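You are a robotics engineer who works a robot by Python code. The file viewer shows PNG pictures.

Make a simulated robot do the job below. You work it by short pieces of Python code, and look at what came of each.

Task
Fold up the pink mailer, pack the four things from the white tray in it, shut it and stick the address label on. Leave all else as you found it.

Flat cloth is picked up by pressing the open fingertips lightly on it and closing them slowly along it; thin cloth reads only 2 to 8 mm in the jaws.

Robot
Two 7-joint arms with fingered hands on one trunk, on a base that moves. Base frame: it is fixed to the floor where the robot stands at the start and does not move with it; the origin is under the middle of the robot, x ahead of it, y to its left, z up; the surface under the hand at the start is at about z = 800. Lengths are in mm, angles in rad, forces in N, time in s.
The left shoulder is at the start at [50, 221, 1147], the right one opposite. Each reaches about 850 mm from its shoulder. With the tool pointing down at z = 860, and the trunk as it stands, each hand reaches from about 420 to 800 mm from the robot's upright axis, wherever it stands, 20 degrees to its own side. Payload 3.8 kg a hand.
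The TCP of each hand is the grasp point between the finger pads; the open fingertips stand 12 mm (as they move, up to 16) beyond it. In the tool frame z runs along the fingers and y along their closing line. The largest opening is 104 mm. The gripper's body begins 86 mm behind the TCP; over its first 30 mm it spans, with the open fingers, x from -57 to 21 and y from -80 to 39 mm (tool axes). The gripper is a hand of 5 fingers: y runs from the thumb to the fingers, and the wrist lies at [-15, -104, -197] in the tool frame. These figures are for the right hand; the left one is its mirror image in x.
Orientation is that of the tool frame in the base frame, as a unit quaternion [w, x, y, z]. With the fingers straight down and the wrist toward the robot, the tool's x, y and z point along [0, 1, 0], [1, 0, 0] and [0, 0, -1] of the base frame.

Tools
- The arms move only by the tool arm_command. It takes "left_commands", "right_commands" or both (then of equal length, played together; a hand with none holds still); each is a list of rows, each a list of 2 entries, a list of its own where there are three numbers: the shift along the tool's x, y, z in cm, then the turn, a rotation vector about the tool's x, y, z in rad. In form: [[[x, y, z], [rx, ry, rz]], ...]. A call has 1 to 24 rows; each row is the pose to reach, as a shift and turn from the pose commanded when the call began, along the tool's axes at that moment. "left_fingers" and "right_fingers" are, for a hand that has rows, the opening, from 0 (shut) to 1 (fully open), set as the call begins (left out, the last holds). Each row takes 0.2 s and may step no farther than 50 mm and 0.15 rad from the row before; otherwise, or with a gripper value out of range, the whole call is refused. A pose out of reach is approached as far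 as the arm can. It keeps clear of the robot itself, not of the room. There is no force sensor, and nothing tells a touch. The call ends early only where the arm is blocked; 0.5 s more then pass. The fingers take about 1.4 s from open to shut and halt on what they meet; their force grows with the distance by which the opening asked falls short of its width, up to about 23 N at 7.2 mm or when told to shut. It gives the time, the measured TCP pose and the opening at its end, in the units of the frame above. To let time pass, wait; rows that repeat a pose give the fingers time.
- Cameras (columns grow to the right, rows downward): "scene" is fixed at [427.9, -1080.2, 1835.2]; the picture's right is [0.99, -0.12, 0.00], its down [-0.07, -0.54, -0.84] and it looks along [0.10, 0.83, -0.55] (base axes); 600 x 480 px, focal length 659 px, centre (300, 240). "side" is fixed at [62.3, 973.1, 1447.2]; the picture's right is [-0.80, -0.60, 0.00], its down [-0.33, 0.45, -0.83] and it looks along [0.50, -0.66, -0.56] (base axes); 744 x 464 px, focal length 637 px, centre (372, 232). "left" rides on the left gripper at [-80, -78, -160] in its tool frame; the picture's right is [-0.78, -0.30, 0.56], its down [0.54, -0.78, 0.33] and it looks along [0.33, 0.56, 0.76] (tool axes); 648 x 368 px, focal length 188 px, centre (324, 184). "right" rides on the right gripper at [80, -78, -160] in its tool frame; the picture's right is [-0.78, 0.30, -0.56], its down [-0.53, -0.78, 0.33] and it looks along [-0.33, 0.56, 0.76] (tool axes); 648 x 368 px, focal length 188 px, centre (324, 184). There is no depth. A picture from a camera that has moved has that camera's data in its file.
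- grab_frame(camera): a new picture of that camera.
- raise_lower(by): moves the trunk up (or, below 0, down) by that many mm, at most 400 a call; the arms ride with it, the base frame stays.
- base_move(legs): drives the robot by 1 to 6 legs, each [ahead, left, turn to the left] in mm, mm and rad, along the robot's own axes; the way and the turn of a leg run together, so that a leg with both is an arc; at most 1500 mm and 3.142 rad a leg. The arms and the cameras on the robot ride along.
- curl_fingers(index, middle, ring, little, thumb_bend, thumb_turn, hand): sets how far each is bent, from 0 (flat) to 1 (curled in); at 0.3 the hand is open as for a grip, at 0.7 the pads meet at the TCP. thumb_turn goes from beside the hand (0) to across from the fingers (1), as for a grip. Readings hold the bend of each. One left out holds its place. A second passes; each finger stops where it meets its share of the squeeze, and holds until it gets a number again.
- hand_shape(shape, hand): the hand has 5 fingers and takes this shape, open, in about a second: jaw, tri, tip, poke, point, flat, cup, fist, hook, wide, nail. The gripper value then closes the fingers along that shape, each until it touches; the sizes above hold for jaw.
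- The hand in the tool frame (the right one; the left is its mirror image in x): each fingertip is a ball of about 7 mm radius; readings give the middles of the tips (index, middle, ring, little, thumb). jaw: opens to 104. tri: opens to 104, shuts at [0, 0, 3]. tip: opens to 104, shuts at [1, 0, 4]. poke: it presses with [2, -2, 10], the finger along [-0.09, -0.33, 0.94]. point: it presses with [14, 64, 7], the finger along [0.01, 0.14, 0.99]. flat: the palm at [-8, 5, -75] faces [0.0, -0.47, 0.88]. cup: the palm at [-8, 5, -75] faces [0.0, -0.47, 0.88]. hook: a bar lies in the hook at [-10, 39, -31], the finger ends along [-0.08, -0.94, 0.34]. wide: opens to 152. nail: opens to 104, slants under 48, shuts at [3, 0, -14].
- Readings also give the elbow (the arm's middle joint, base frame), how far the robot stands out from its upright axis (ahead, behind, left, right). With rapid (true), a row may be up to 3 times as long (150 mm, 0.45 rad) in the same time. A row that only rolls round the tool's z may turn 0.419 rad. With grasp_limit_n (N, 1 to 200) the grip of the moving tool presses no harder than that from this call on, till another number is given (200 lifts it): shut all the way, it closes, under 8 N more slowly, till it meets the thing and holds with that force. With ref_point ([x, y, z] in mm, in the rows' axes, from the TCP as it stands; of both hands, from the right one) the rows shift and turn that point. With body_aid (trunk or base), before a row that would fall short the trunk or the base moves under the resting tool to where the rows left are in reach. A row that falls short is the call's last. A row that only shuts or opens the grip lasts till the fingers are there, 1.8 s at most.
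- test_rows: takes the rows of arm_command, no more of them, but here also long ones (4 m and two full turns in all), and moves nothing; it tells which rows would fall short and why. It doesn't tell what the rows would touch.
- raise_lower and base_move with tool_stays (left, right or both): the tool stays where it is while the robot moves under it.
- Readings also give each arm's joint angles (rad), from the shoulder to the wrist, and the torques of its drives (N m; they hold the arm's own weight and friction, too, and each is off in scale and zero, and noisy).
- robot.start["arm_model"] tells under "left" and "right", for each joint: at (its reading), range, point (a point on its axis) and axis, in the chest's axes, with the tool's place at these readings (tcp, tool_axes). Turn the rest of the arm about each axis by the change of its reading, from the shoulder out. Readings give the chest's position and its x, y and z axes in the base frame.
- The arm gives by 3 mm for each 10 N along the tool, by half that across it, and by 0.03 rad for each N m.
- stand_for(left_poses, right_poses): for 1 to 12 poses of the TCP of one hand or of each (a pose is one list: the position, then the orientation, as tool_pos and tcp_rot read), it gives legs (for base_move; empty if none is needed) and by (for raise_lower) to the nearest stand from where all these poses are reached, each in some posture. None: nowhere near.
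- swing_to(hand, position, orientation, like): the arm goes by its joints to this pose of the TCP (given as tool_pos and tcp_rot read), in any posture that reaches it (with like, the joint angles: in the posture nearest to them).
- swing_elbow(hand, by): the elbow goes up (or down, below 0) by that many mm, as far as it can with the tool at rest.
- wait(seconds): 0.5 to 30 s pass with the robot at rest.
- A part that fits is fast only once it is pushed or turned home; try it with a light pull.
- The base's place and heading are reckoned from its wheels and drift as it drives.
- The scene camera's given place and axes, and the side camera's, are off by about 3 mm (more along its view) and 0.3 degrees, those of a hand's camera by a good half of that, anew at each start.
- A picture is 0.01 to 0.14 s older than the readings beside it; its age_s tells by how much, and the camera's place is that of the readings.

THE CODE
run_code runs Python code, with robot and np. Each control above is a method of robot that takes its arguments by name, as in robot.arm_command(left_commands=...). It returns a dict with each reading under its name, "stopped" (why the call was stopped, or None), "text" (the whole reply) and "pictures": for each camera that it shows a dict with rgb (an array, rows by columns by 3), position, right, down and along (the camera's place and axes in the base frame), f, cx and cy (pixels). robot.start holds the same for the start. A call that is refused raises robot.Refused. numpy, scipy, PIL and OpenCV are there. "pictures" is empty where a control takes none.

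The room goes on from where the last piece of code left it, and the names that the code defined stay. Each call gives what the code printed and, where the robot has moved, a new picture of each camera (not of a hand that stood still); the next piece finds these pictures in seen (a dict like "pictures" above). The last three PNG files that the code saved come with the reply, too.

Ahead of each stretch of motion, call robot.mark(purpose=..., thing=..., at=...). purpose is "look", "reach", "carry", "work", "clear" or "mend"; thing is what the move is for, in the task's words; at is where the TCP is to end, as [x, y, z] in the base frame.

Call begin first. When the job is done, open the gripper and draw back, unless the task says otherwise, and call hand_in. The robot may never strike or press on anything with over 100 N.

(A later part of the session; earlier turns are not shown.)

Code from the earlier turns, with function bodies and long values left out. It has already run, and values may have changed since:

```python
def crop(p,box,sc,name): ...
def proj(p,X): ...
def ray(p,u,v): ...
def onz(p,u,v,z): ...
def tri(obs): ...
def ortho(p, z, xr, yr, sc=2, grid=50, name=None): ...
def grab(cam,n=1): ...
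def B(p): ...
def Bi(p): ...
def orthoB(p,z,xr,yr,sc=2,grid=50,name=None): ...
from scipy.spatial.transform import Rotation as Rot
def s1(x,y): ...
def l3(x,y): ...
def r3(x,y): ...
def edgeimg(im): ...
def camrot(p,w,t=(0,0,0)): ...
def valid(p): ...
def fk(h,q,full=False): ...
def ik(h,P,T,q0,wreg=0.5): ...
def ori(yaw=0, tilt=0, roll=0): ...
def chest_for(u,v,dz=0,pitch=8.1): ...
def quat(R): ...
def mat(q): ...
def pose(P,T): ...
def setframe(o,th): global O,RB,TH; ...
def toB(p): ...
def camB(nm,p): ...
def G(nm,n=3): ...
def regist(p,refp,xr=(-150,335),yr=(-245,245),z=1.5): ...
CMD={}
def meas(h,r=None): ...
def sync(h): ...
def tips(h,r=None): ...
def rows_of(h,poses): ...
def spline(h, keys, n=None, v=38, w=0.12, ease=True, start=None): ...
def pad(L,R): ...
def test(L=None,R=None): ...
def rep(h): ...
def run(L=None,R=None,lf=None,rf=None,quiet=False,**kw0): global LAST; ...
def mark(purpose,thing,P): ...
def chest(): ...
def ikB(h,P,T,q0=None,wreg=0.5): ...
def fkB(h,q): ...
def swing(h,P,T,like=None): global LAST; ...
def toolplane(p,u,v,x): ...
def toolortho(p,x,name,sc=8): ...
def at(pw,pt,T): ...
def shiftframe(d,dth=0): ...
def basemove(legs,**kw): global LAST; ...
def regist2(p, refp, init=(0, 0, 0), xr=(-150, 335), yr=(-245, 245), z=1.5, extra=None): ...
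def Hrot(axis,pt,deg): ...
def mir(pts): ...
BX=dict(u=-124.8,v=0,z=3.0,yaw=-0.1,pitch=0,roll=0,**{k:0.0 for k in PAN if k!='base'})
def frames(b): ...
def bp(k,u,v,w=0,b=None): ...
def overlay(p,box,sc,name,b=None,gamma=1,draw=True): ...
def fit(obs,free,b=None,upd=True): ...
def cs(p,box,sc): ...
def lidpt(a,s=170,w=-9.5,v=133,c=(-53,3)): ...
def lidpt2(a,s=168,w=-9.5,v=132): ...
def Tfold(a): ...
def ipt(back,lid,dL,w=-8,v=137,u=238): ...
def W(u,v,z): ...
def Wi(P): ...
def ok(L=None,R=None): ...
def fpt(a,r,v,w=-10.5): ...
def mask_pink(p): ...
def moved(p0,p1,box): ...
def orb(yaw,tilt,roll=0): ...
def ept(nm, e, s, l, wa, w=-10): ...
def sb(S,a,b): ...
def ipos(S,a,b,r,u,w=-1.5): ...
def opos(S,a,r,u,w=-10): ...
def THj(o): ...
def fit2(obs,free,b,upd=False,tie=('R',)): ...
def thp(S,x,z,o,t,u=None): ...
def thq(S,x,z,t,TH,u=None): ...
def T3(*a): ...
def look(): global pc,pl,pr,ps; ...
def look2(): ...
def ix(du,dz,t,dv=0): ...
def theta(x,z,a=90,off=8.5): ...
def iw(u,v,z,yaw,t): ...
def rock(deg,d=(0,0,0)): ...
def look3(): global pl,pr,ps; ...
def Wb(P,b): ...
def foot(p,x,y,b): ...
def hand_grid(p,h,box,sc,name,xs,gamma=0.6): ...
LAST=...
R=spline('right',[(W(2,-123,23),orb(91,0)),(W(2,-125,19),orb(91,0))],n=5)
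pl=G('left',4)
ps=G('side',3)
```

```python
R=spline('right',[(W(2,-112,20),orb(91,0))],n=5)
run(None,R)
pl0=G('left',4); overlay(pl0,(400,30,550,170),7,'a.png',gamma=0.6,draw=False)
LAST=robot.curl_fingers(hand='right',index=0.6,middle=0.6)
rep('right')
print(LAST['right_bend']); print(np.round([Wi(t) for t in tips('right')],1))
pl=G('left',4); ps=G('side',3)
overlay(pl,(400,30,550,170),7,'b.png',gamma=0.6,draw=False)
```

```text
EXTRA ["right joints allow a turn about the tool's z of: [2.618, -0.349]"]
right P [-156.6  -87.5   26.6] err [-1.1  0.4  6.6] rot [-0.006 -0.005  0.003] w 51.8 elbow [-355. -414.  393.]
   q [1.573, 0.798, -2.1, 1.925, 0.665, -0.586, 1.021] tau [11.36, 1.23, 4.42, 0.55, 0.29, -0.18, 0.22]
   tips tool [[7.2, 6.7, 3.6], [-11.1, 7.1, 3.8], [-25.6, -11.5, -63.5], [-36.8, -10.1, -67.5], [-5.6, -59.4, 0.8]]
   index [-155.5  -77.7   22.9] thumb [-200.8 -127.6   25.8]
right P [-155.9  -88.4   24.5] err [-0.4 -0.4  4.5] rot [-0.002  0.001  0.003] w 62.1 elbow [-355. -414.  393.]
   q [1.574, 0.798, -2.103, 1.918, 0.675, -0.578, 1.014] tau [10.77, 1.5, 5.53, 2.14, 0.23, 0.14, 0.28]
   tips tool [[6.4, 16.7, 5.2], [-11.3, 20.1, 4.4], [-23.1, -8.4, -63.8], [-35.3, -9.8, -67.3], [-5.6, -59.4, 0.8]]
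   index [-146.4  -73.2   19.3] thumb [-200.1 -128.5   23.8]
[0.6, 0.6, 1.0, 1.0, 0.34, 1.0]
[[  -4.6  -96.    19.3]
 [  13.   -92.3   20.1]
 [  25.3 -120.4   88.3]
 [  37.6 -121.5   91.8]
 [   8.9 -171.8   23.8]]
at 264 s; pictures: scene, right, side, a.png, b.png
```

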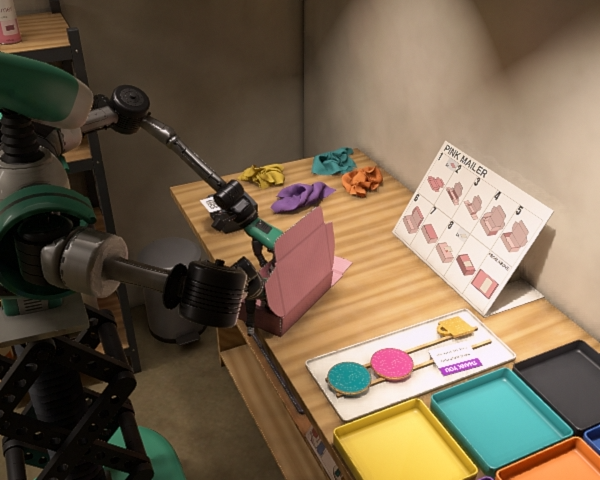

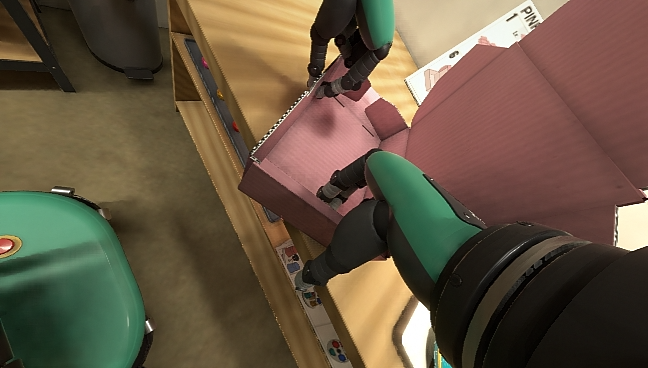

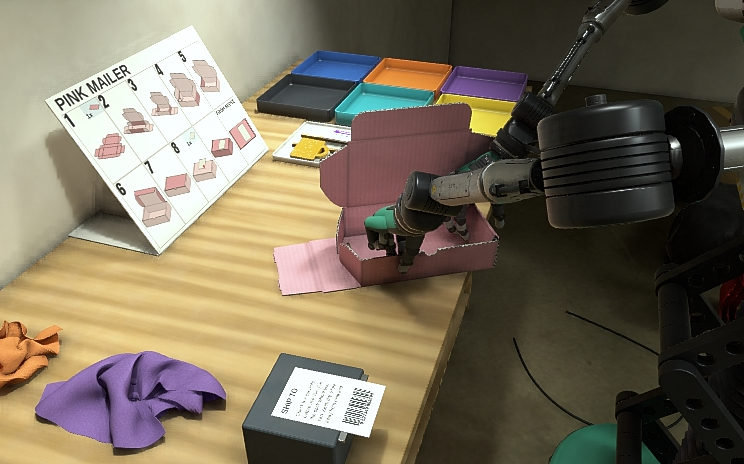

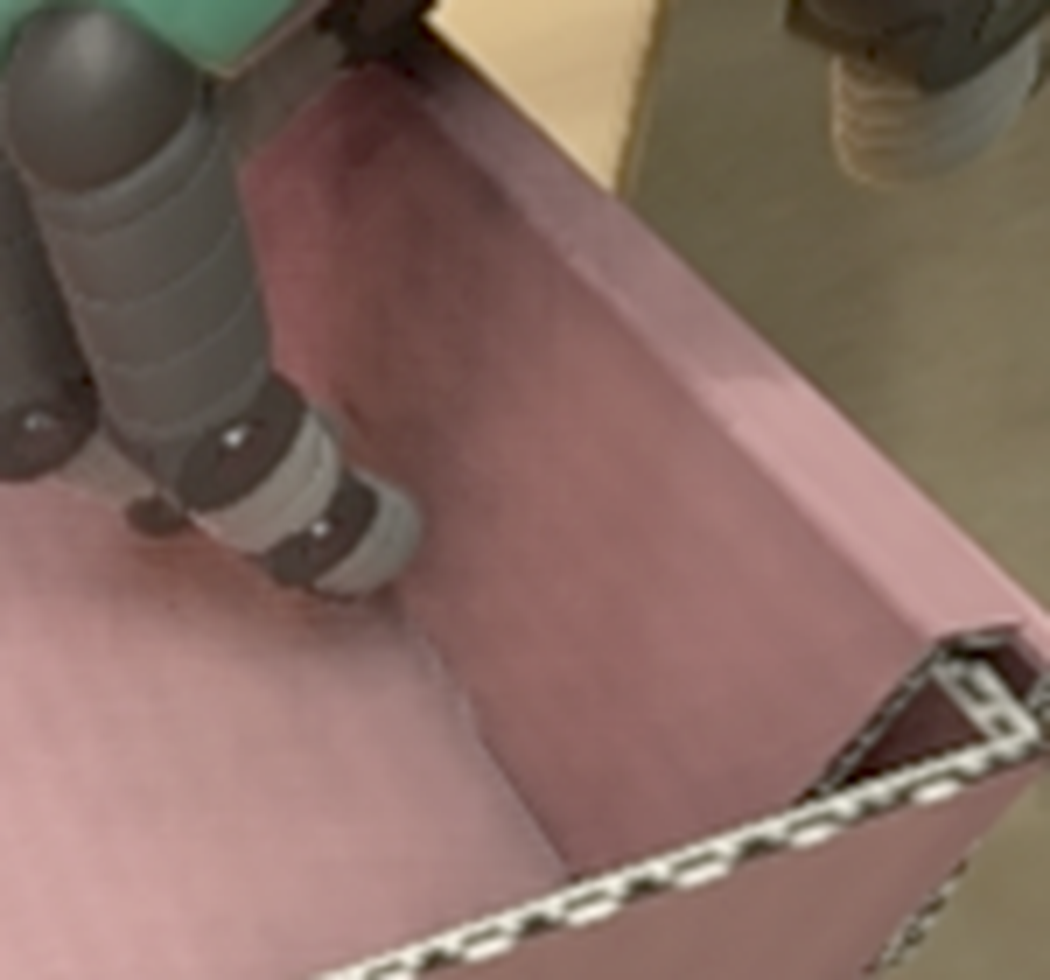

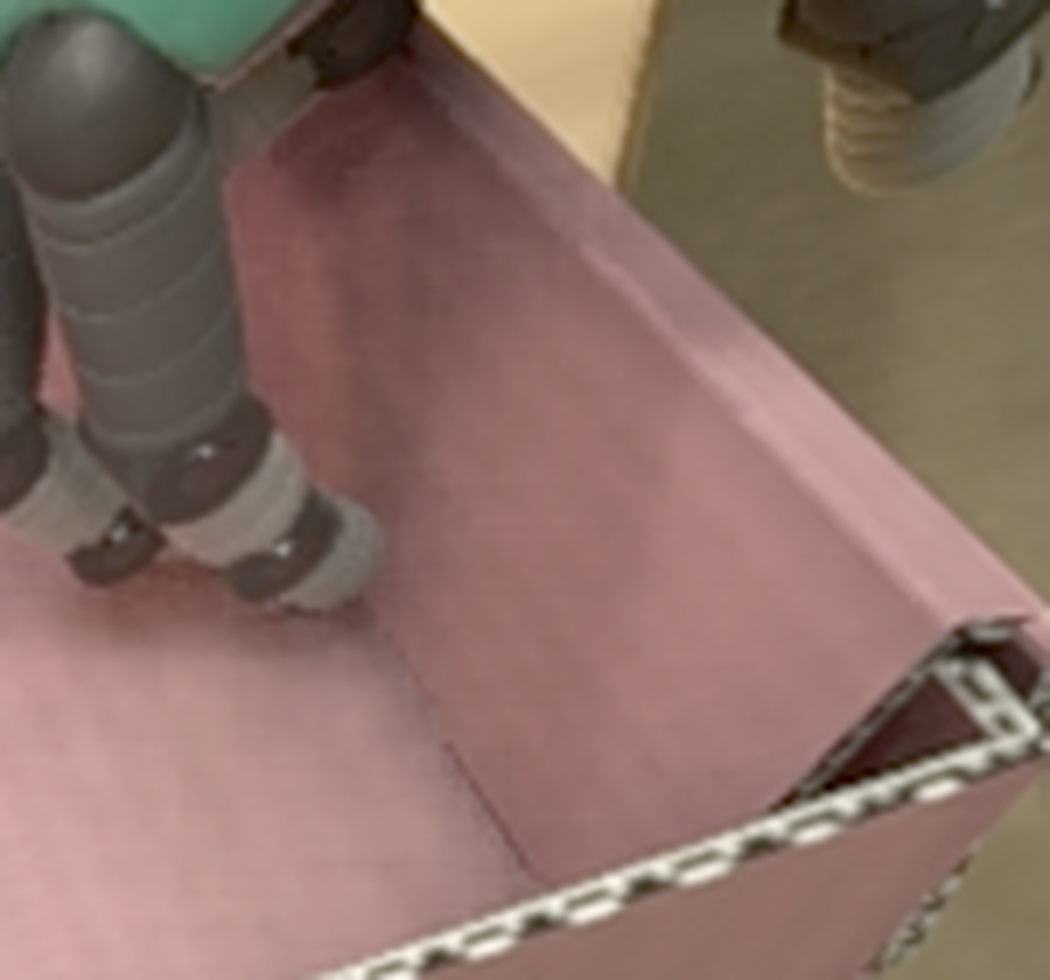

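```python
def recam(p,h,P,rv):
    # camera of hand h for an earlier reading (P, rot err vs commanded)
    P0,T0=meas(h); T1=Rot.from_rotvec(rv).as_matrix()@CMD[h][1]; Rr=T1@T0.T
    q=dict(p); q['position']=np.array(P)+Rr@(p['position']-P0)
    for k in ['right','down','along']: q[k]=Rr@p[k]
    return q
plx=recam(pl,'left',[-75.4,59.8,37.9],[-0.009,0.002,-0.014])
c=cs(plx,(400,30),7); s2=cs(ps,(240,80),3.6)
obs=[c(1035,695,'oR',-73,-176),c(925,665,'iR',-70,-182),c(1010,722,'front',-131,-113),
 s2(440,643,'front',-131,113),s2(440,742,'front',-72,113),s2(157,770,'iL',-66,240),s2(125,603,'iL',66,240),s2(300,757,'oL',-73,176),s2(255,578,'oL',73,176),s2(375,458,'back',131,113),s2(710,608,'front',-131,-11),s2(932,570,'oR',-73,-176),s2(918,665,'oR',-73,-116)]
b0=dict(BX); b0.update(oR=90,sR=90,iR=90,z=2)
b2=fit2(obs,['u','v','yaw','oR','sR','front','back','roll','pitch','z'],b0,tie=())
for x,y in [(563,722),(640,835),(580,715),(660,830),(480,580),(555,700)]:
    print((x,y),foot(plx,400+x/7,30+y/7,b2))
pr=G('right',6); overlay(pr,(325,85,395,155),14,'c.png',gamma=0.7,draw=False)
```

```text
{'u': -74.5, 'v': -26.2, 'yaw': -58.2, 'oR': 91.0, 'sR': 57.4, 'front': 87.1, 'back': 86.9, 'roll': -0.5, 'pitch': 0.8, 'z': 4.7} res [-0.6, -1.1, 0.4, 0.5, 0.0, 0.5, -0.3, -0.7, -0.2, -0.3, -0.5, 1.0, 0.4, -0.6, 0.2, 1.6, -0.1, -0.6, 0.2, -0.1, 0.7, -1.5, -0.0, -0.7, 0.6, 1.9]
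(563, 722) [ -27.8 -106.9    5.5]
(640, 835) [ -46.5 -106.7    5.5]
(580, 715) [ -27.8 -108.7    5.5]
(660, 830) [ -46.8 -108.6    5.5]
(480, 580) [  -2.  -108.4    5.5]
(555, 700) [ -24.3 -107.5    5.5]
at 264 s; pictures: c.png
```

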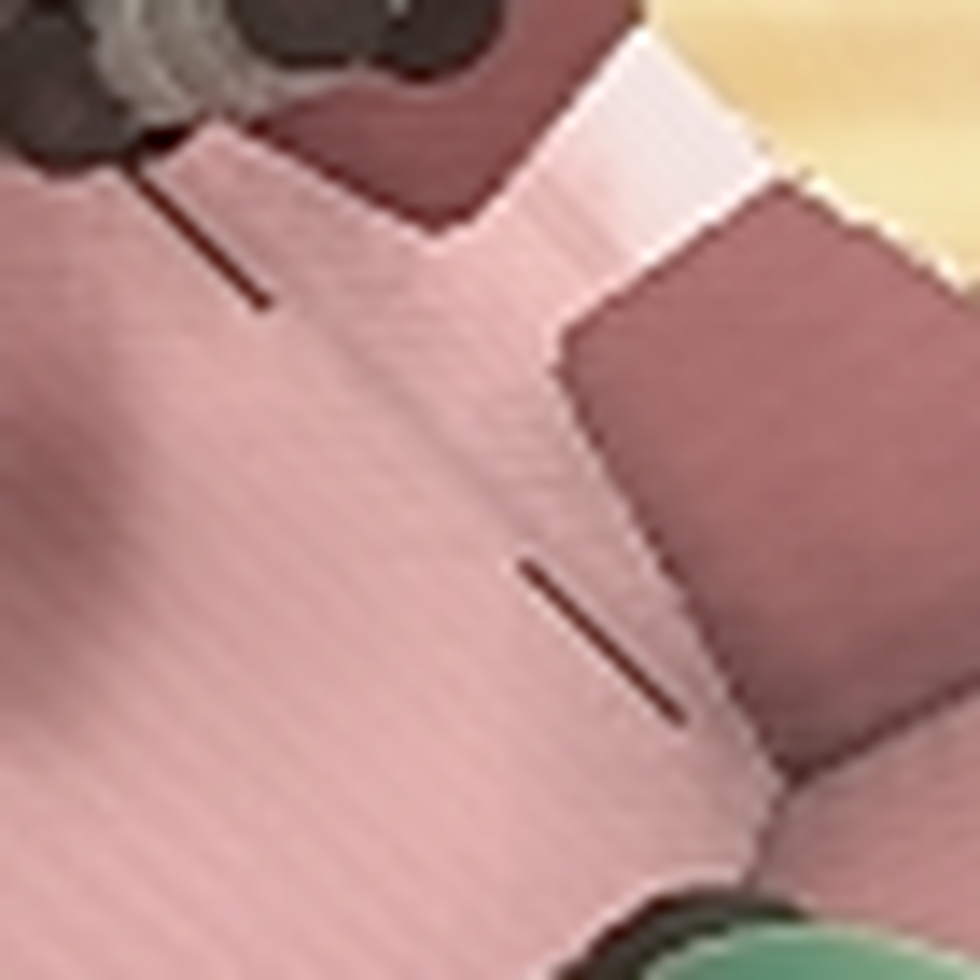

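```python
def onu(p,x,y,b,u):
    d=ray(p,x,y); A=Wb(p['position'],b); Bv=Wb(p['position']+d,b)-A
    t=(u-A[0])/Bv[0]; return np.round(A+t*Bv,1)
print('cam',Wb(plx['position'],b2))
for nm,(x,y),u in [('strip in top',(915,653),-70),('strip mid',(960,643),-70),('strip out top',(1002,637),-70),('inner edge low',(862,755),-69),('outer top out',(1050,672),-73),('outer top in',(1020,683),-73),('front corner',(1012,722),-75)]:
    print(nm,onu(plx,400+x/7,30+y/7,b2,u))
pl=G('left',8)
overlay(pl,(495,100,565,170),14,'b.png',gamma=0.6,draw=False)
pr=G('right',8)
overlay(pr,(228,140,308,220),12,'c.png',gamma=0.6,draw=False)
```

```text
cam [-135.79434159  -51.91313755  195.54296901]
strip in top [ -70.  -108.4   69.4]
strip mid [ -70.  -111.3   68.3]
strip out top [ -70.  -114.    66.7]
inner edge low [ -69.  -108.6   53.3]
outer top out [ -73.  -115.7   64.4]
outer top in [ -73.  -114.    64.4]
front corner [ -75.  -113.    62.5]
at 264 s; pictures: b.png, c.png
```

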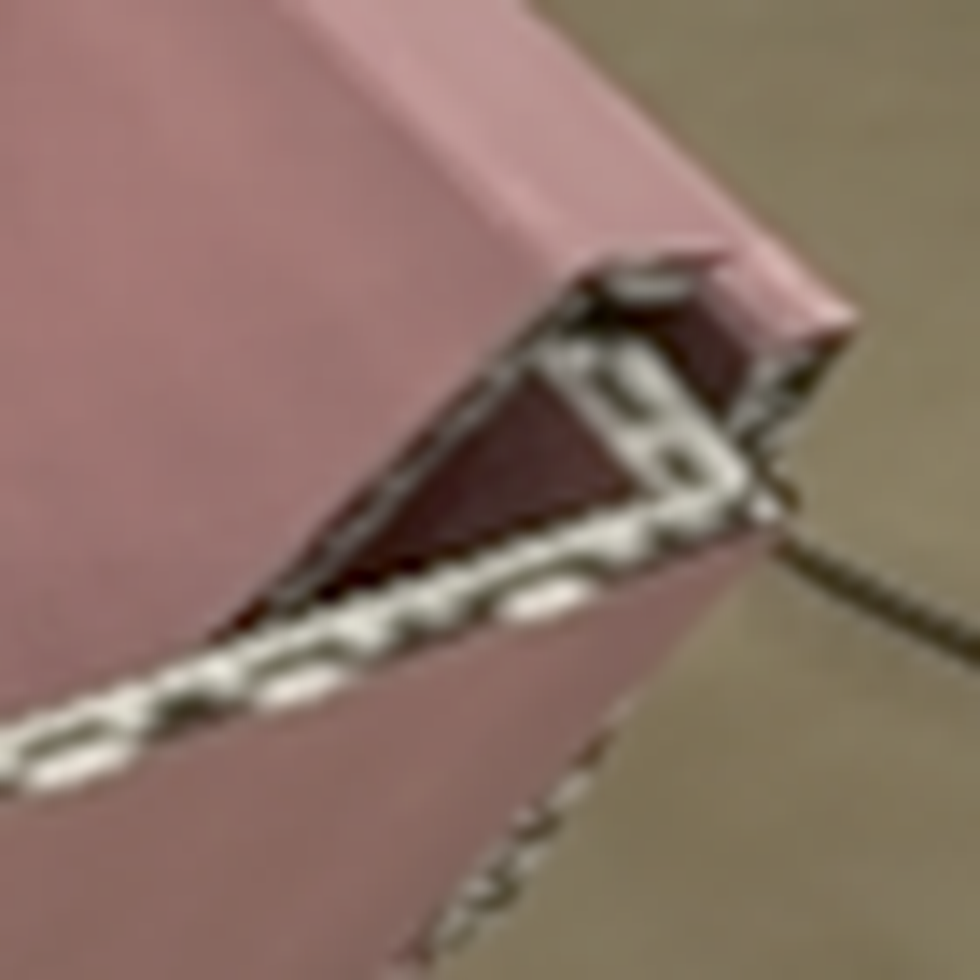

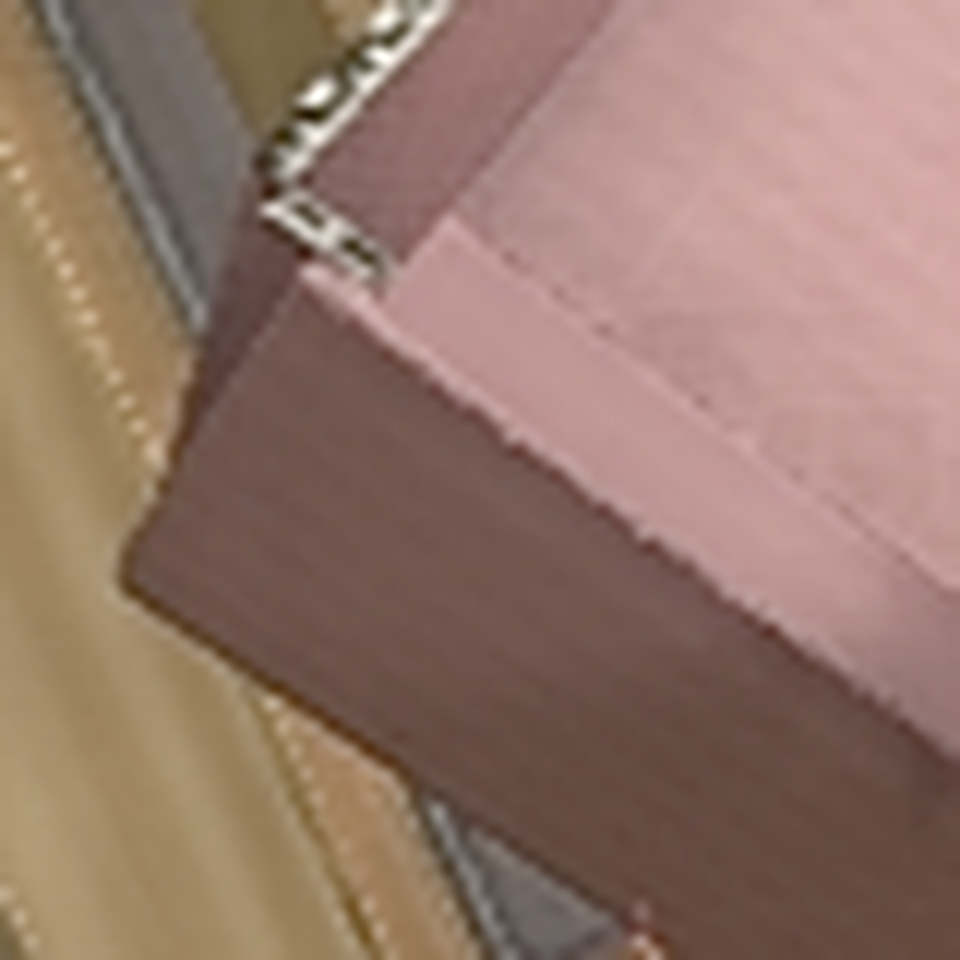

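```python
hand_grid(pl,'right',(390,0,500,90),9,'b.png',-25)
ps=G('side',6); pc=G('scene',6)
overlay(ps,(240,80,510,340),3.6,'a.png',draw=False)
overlay(pc,(225,265,315,355),11,'c.png',gamma=0.6,draw=False)
rep('left');rep('right')
```

```text
left P [-73.3  63.1  38.5] err [-1.4 -1.4  0.5] rot [-0.002 -0.    -0.012] w 0.0 elbow [-323.  363.  410.]
   q [1.651, 0.595, -2.152, 1.566, 1.267, -0.337, 0.433] tau [17.52, 1.85, 4.72, -2.84, -0.7, 0.26, 0.06]
   tips tool [[-8.1, 4.1, 3.1], [8.0, 5.6, 2.5], [25.2, -3.8, -66.0], [37.2, -6.4, -69.8], [-0.3, -7.5, 3.2]]
   index [-76.2  54.4  35.6] thumb [-78.7  68.2  35. ]
right P [-155.9  -88.4   24.5] err [-0.4 -0.4  4.5] rot [-0.002  0.001  0.003] w 62.1 elbow [-355. -414.  393.]
   q [1.574, 0.798, -2.103, 1.918, 0.675, -0.578, 1.014] tau [10.77, 1.5, 5.53, 2.14, 0.23, 0.14, 0.28]
   tips tool [[6.4, 16.7, 5.2], [-11.3, 20.1, 4.4], [-23.1, -8.4, -63.8], [-35.3, -9.8, -67.3], [-5.6, -59.4, 0.8]]
   index [-146.4  -73.2   19.3] thumb [-200.1 -128.5   23.8]
at 264 s; pictures: b.png, a.png, c.png
```

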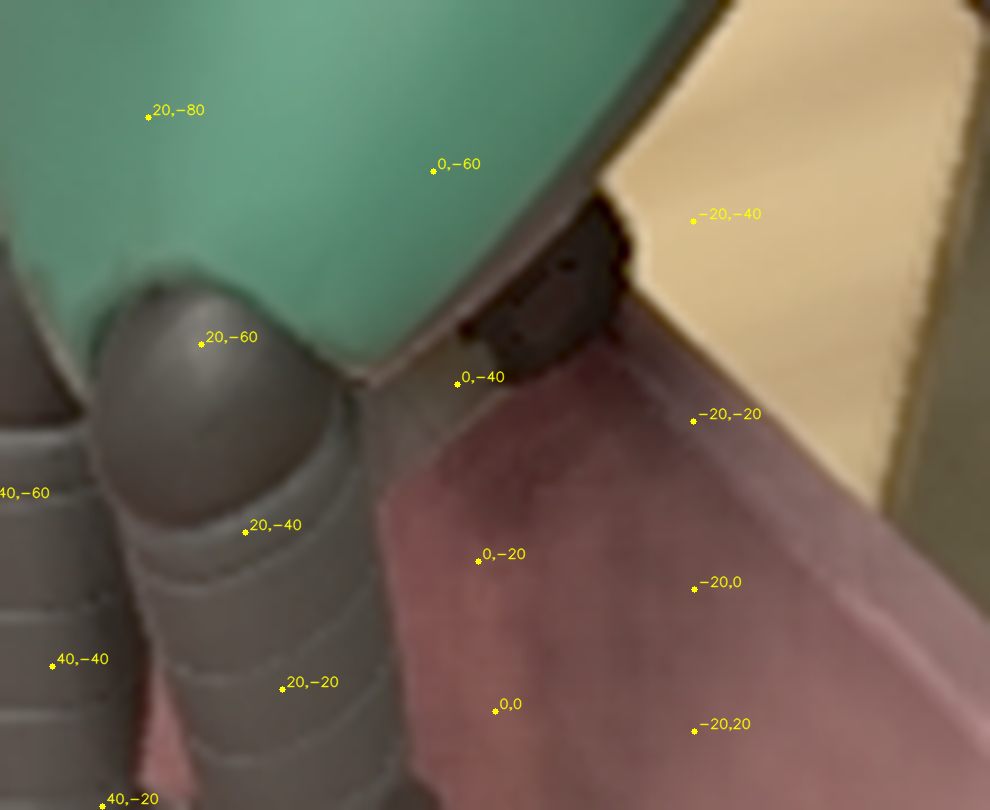

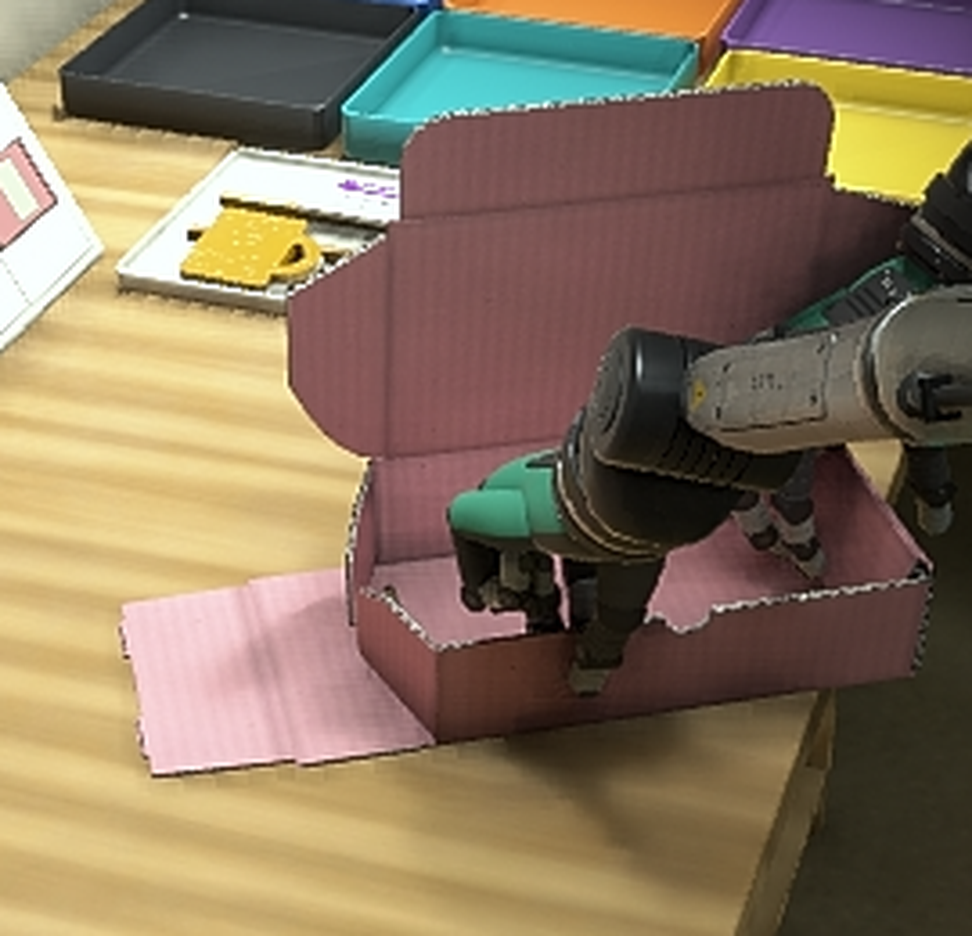

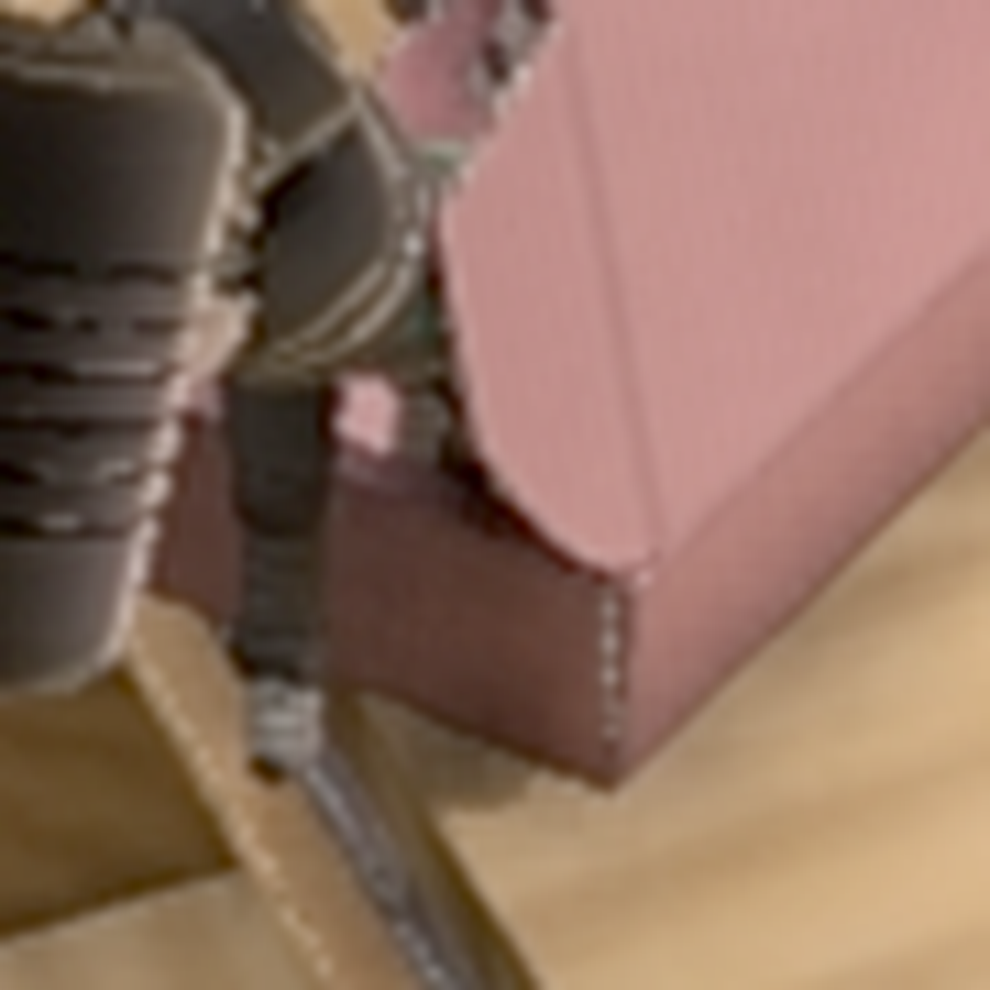

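```python
c=cs(pl,(495,100),14); s2=cs(ps,(240,80),3.6); r_=cs(pr,(228,140),12); c_=cs(pc,(225,265),11)
obs=[c(810,350,'oR',-73,-176),c(745,495,'front',-131,-113),c(605,290,'iR',-70,-182),r_(310,272,'oR',-73,-176),r_(125,575,'oR',-73,-116),r_(272,185,'front',-131,-113),
 s2(438,648,'front',-131,113),s2(436,742,'front',-72,113),s2(153,773,'iL',-66,240),s2(122,606,'iL',66,240),s2(298,764,'oL',-73,176),s2(250,581,'oL',73,176),s2(372,458,'back',131,113),s2(712,607,'front',-131,-11),s2(932,572,'oR',-73,-176),s2(914,672,'oR',-73,-116),s2(400,220,'lid',270,105),s2(832,175,'lid',270,-105),
 c_(610,580,'oR',73,-176),c_(612,785,'oR',73,-116),c_(648,572,'back',131,-113)]
b0=dict(BX); b0.update(oR=88,sR=58,iR=105,z=2)
b2=fit2(obs,['u','v','yaw','oR','sR','front','back','roll','pitch','z','lid'],b0,tie=())
print(np.round([Wb(t,b2) for t in tips('right')],1),np.round(Wb(meas('right')[0],b2),1)); print(np.round([Wb(t,b2) for t in tips('left')],1),np.round(Wb(meas('left')[0],b2),1))
overlay(ps,(240,80,510,340),3.6,'a.png',b=b2)
```

```text
{'u': -72.3, 'v': -25.4, 'yaw': -57.5, 'oR': 89.3, 'sR': 57.2, 'front': 84.4, 'back': 84.0, 'roll': 0.4, 'pitch': 0.9, 'z': 2.2, 'lid': 14.2} res [-0.1, -0.7, 0.6, -0.2, 0.6, 0.7, 0.9, -0.6, 0.6, -0.2, 0.9, -0.1, 0.5, -0.1, 0.2, 0.5, -0.2, 0.7, -0.4, -1.0, 0.1, 0.3, -0.3, -0.9, -0.5, -0.1, 0.3, 1.1, 0.1, 0.2, 0.2, 1.5, -2.3, -0.2, 1.0, 0.4, -0.3, 0.3, 0.7, 1.3, -1.0, 1.4]
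[[   0.7  -88.    20.7]
 [  18.1  -83.3   21.2]
 [  33.  -110.2   89.4]
 [  45.3 -110.7   92.8]
 [  18.5 -163.    25.5]] [   8.4 -104.2   25.9]
[[-68.9  40.   37.1]
 [-70.8  56.   37.6]
 [-85.   70.9 105.8]
 [-90.1  82.1 109.5]
 [-81.9  45.2  36.7]] [-74.7  47.   40.1]
at 264 s; pictures: a.png
```

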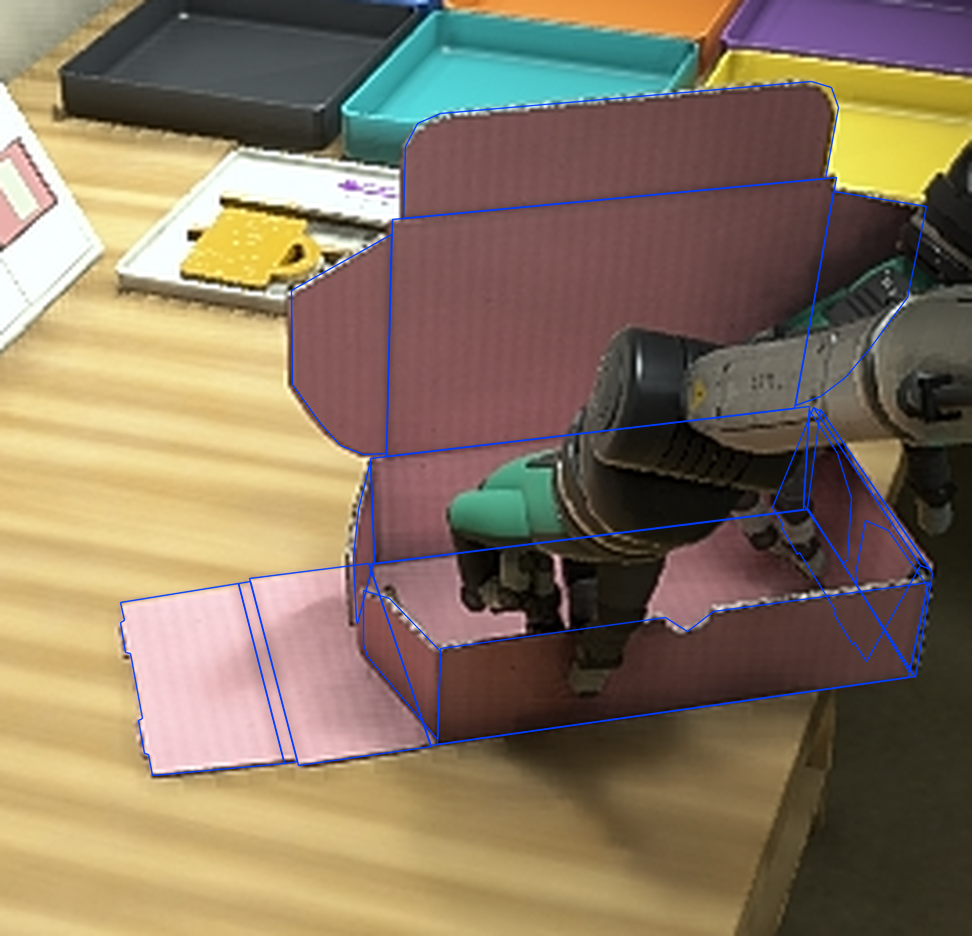

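```python
BX.update({k:b2[k] for k in ['u','v','yaw','oR','sR','front','back','lid']}); BX['iR']=105
mark('mend','right wall of the mailer: grip it to bring the box back on the table',W(6,-112,34))
R=spline('right',[(W(8,-106,33),orb(93,0)),(W(6,-112,34),orb(92,0))],n=4)
run(None,R,quiet=True)
LAST=robot.curl_fingers(hand='right',index=0.7,middle=0.7,thumb_bend=0.7)
rep('right')
print(LAST['right_bend']); print(np.round([Wi(t) for t in tips('right')],1))
pl=G('left',4); ps=G('side',3)
overlay(pl,(410,35,560,175),7,'b.png',gamma=0.6,draw=False)
overlay(ps,(240,80,510,340),3.6,'a.png')
```

```text
EXTRA ["right joints allow a turn about the tool's z of: [2.443, -0.349]"]
right P [-165.2  -91.9   36. ] err [-1.6 -1.2  2. ] rot [-0.003  0.002  0.001] w 8.3 elbow [-364. -424.  394.]
   q [1.574, 0.84, -2.08, 1.984, 0.646, -0.641, 1.059] tau [13.11, 1.56, 7.9, 1.52, -0.09, 0.14, 0.16]
   tips tool [[6.6, 13.1, 5.6], [-11.5, 14.0, 6.5], [-24.1, -10.0, -63.0], [-35.3, -9.8, -67.3], [1.1, -9.0, 3.3]]
   index [-158.1  -79.    30.3] thumb [-173.2  -96.1   32.7]
[0.62, 0.63, 1.0, 1.0, 0.69, 1.0]
[[  -1.  -101.2   30.3]
 [  17.1  -99.6   29.5]
 [  30.4 -122.9   99.1]
 [  41.6 -122.3  103.4]
 [   5.3 -123.1   32.7]]
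at 267 s; pictures: scene, right, side, b.png, a.png
```

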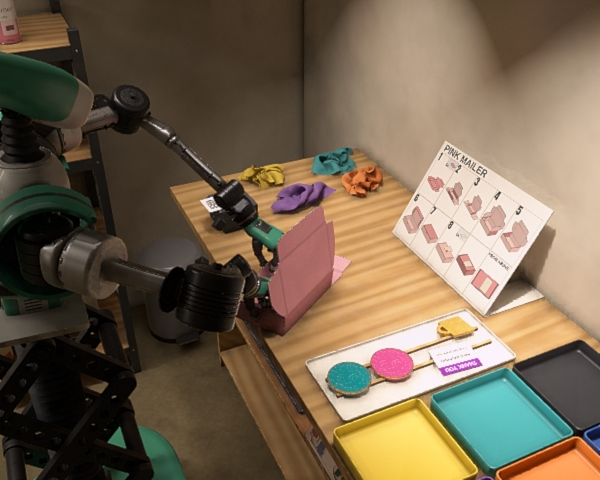

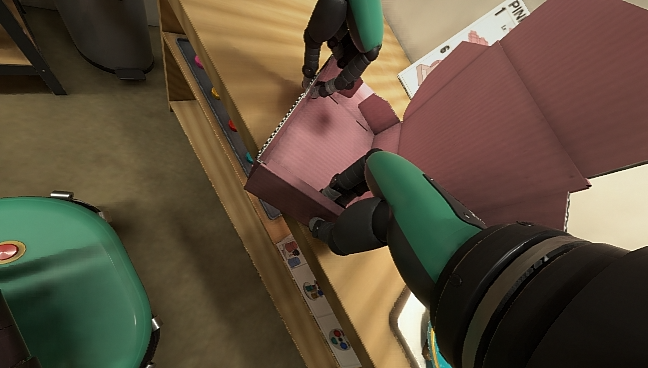

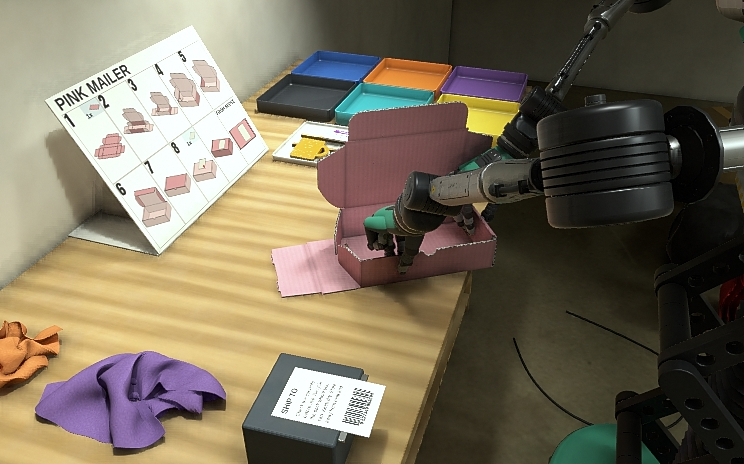

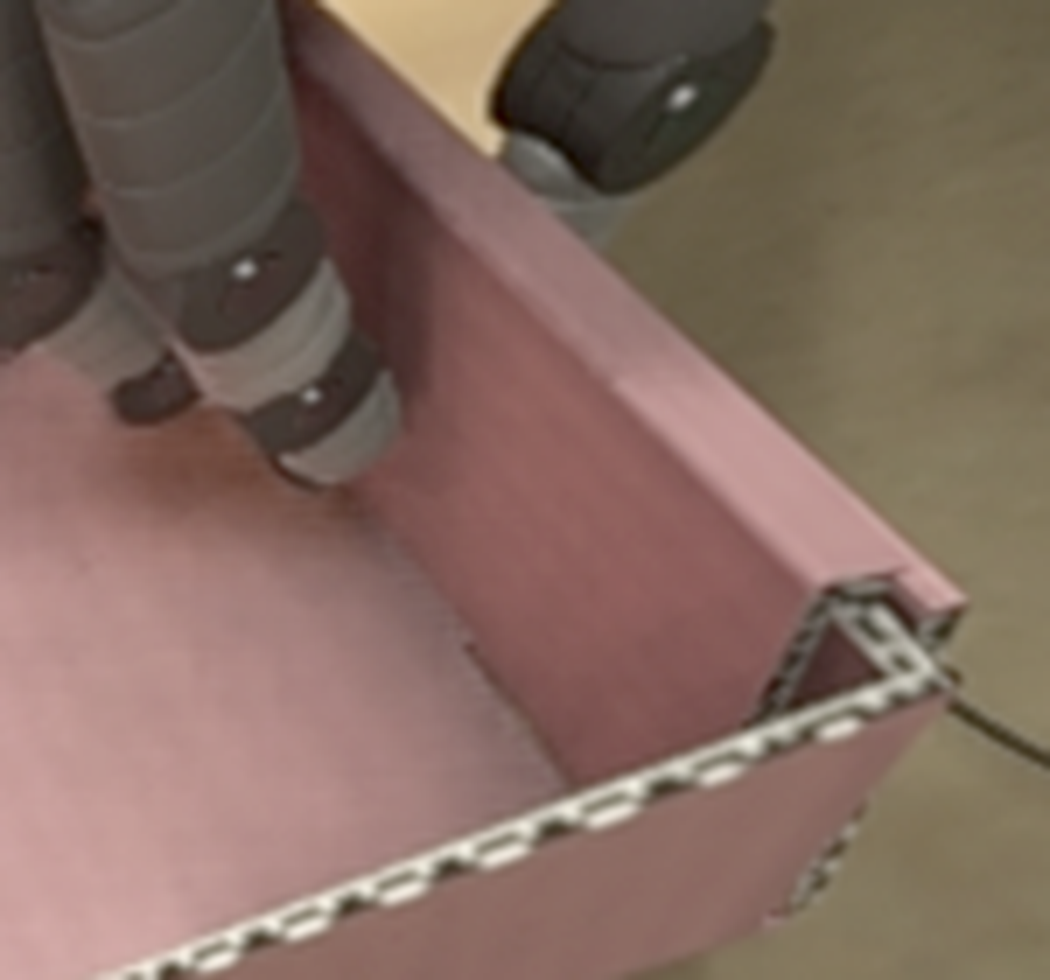

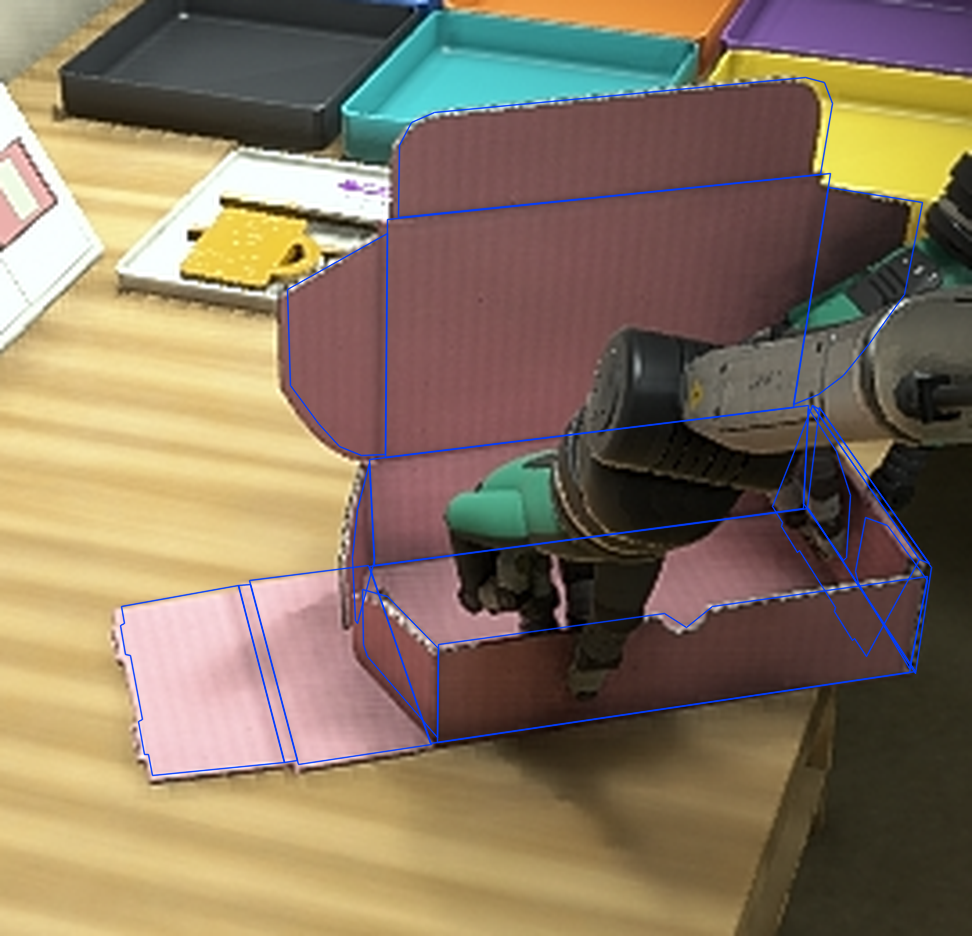

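```python
def rigid(pose,c,dyaw,d):
    Rz=Rot.from_euler('z',dyaw,degrees=True).as_matrix(); P,T=pose
    return (np.array(c)+Rz@(P-np.array(c))+np.array(d,float),Rz@T)
PL,TL=CMD['left']; cL=PL.copy(); d=[16,0,0]
Rg=rigid(CMD['right'],cL,11,d); Rg=(Rg[0],Rot.from_euler('z',-2,degrees=True).as_matrix()@Rg[1])
Lg=(PL+d,TL)
cB=np.array([BX['u'],BX['v'],0]); cN=rigid((cB,np.eye(3)),cL,11,d)[0]
mark('mend','mailer: slide it fully onto the table',Rg[0])
R=spline('right',[Rg],n=7); L=spline('left',[Lg],n=7)
if ok(L,R):
    run(L,R,quiet=True)
    BX.update(u=float(cN[0]),v=float(cN[1]),yaw=BX['yaw']+11)
    mark('work','right inner wall: press its top down',Rg[0]-[0,0,14])
    R=spline('right',[(Rg[0]-[0,0,14],Rg[1])],n=6)
    run(None,R)
rep('left')
print(LAST['right_bend']); print(np.round([Wi(t) for t in tips('right')],1))
pl=G('left',6); ps=G('side',3)
overlay(pl,(390,25,540,165),7,'b.png',gamma=0.6,draw=False)
overlay(ps,(240,80,510,340),3.6,'a.png')
```

```text
EXTRA ["left joints allow a turn about the tool's z of: [0.0, 0.0]", "right joints allow a turn about the tool's z of: [2.967, 0.0]"]
EXTRA ["right joints allow a turn about the tool's z of: [2.967, 0.0]"]
right P [-116.5 -104.5   29.3] err [-0.3  0.8  9.3] rot [-0.    -0.019  0.002] w 6.0 elbow [-349. -405.  408.]
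   q [1.67, 0.759, -2.183, 1.766, 0.986, -0.389, 0.658] tau [8.25, 0.93, 2.25, -0.06, 0.25, -0.37, 0.42]
   tips tool [[6.2, 9.0, 4.8], [-13.1, 10.0, 8.0], [-26.0, -8.7, -62.7], [-37.3, -9.7, -66.5], [-0.9, -9.9, 3.4]]
   index [-114.2  -93.8   24.5] thumb [-123.  -112.    25.8]
left P [-57.8  63.8  37.5] err [-1.8 -0.7 -0.5] rot [-0.     0.    -0.007] w 0.0 elbow [-315.  352.  407.]
   q [1.648, 0.564, -2.145, 1.492, 1.401, -0.333, 0.307] tau [17.67, 0.02, 5.37, -1.17, -0.27, 0.56, 0.13]
   tips tool [[-8.9, 5.7, 2.2], [8.2, 5.4, 2.9], [25.2, -3.8, -66.0], [37.2, -6.4, -69.8], [-0.2, -7.0, 2.8]]
   index [-60.   53.4  35.5] thumb [-62.8  68.5  34.5]
[0.66, 0.64, 1.0, 1.0, 0.68, 1.0]
[[  -0.9 -102.6   24.5]
 [  18.4 -101.5   21.6]
 [  30.4 -121.2   92.2]
 [  41.7 -122.2   96.1]
 [   6.2 -121.5   25.8]]
at 271 s; pictures: scene, right, left, side, b.png, a.png
```

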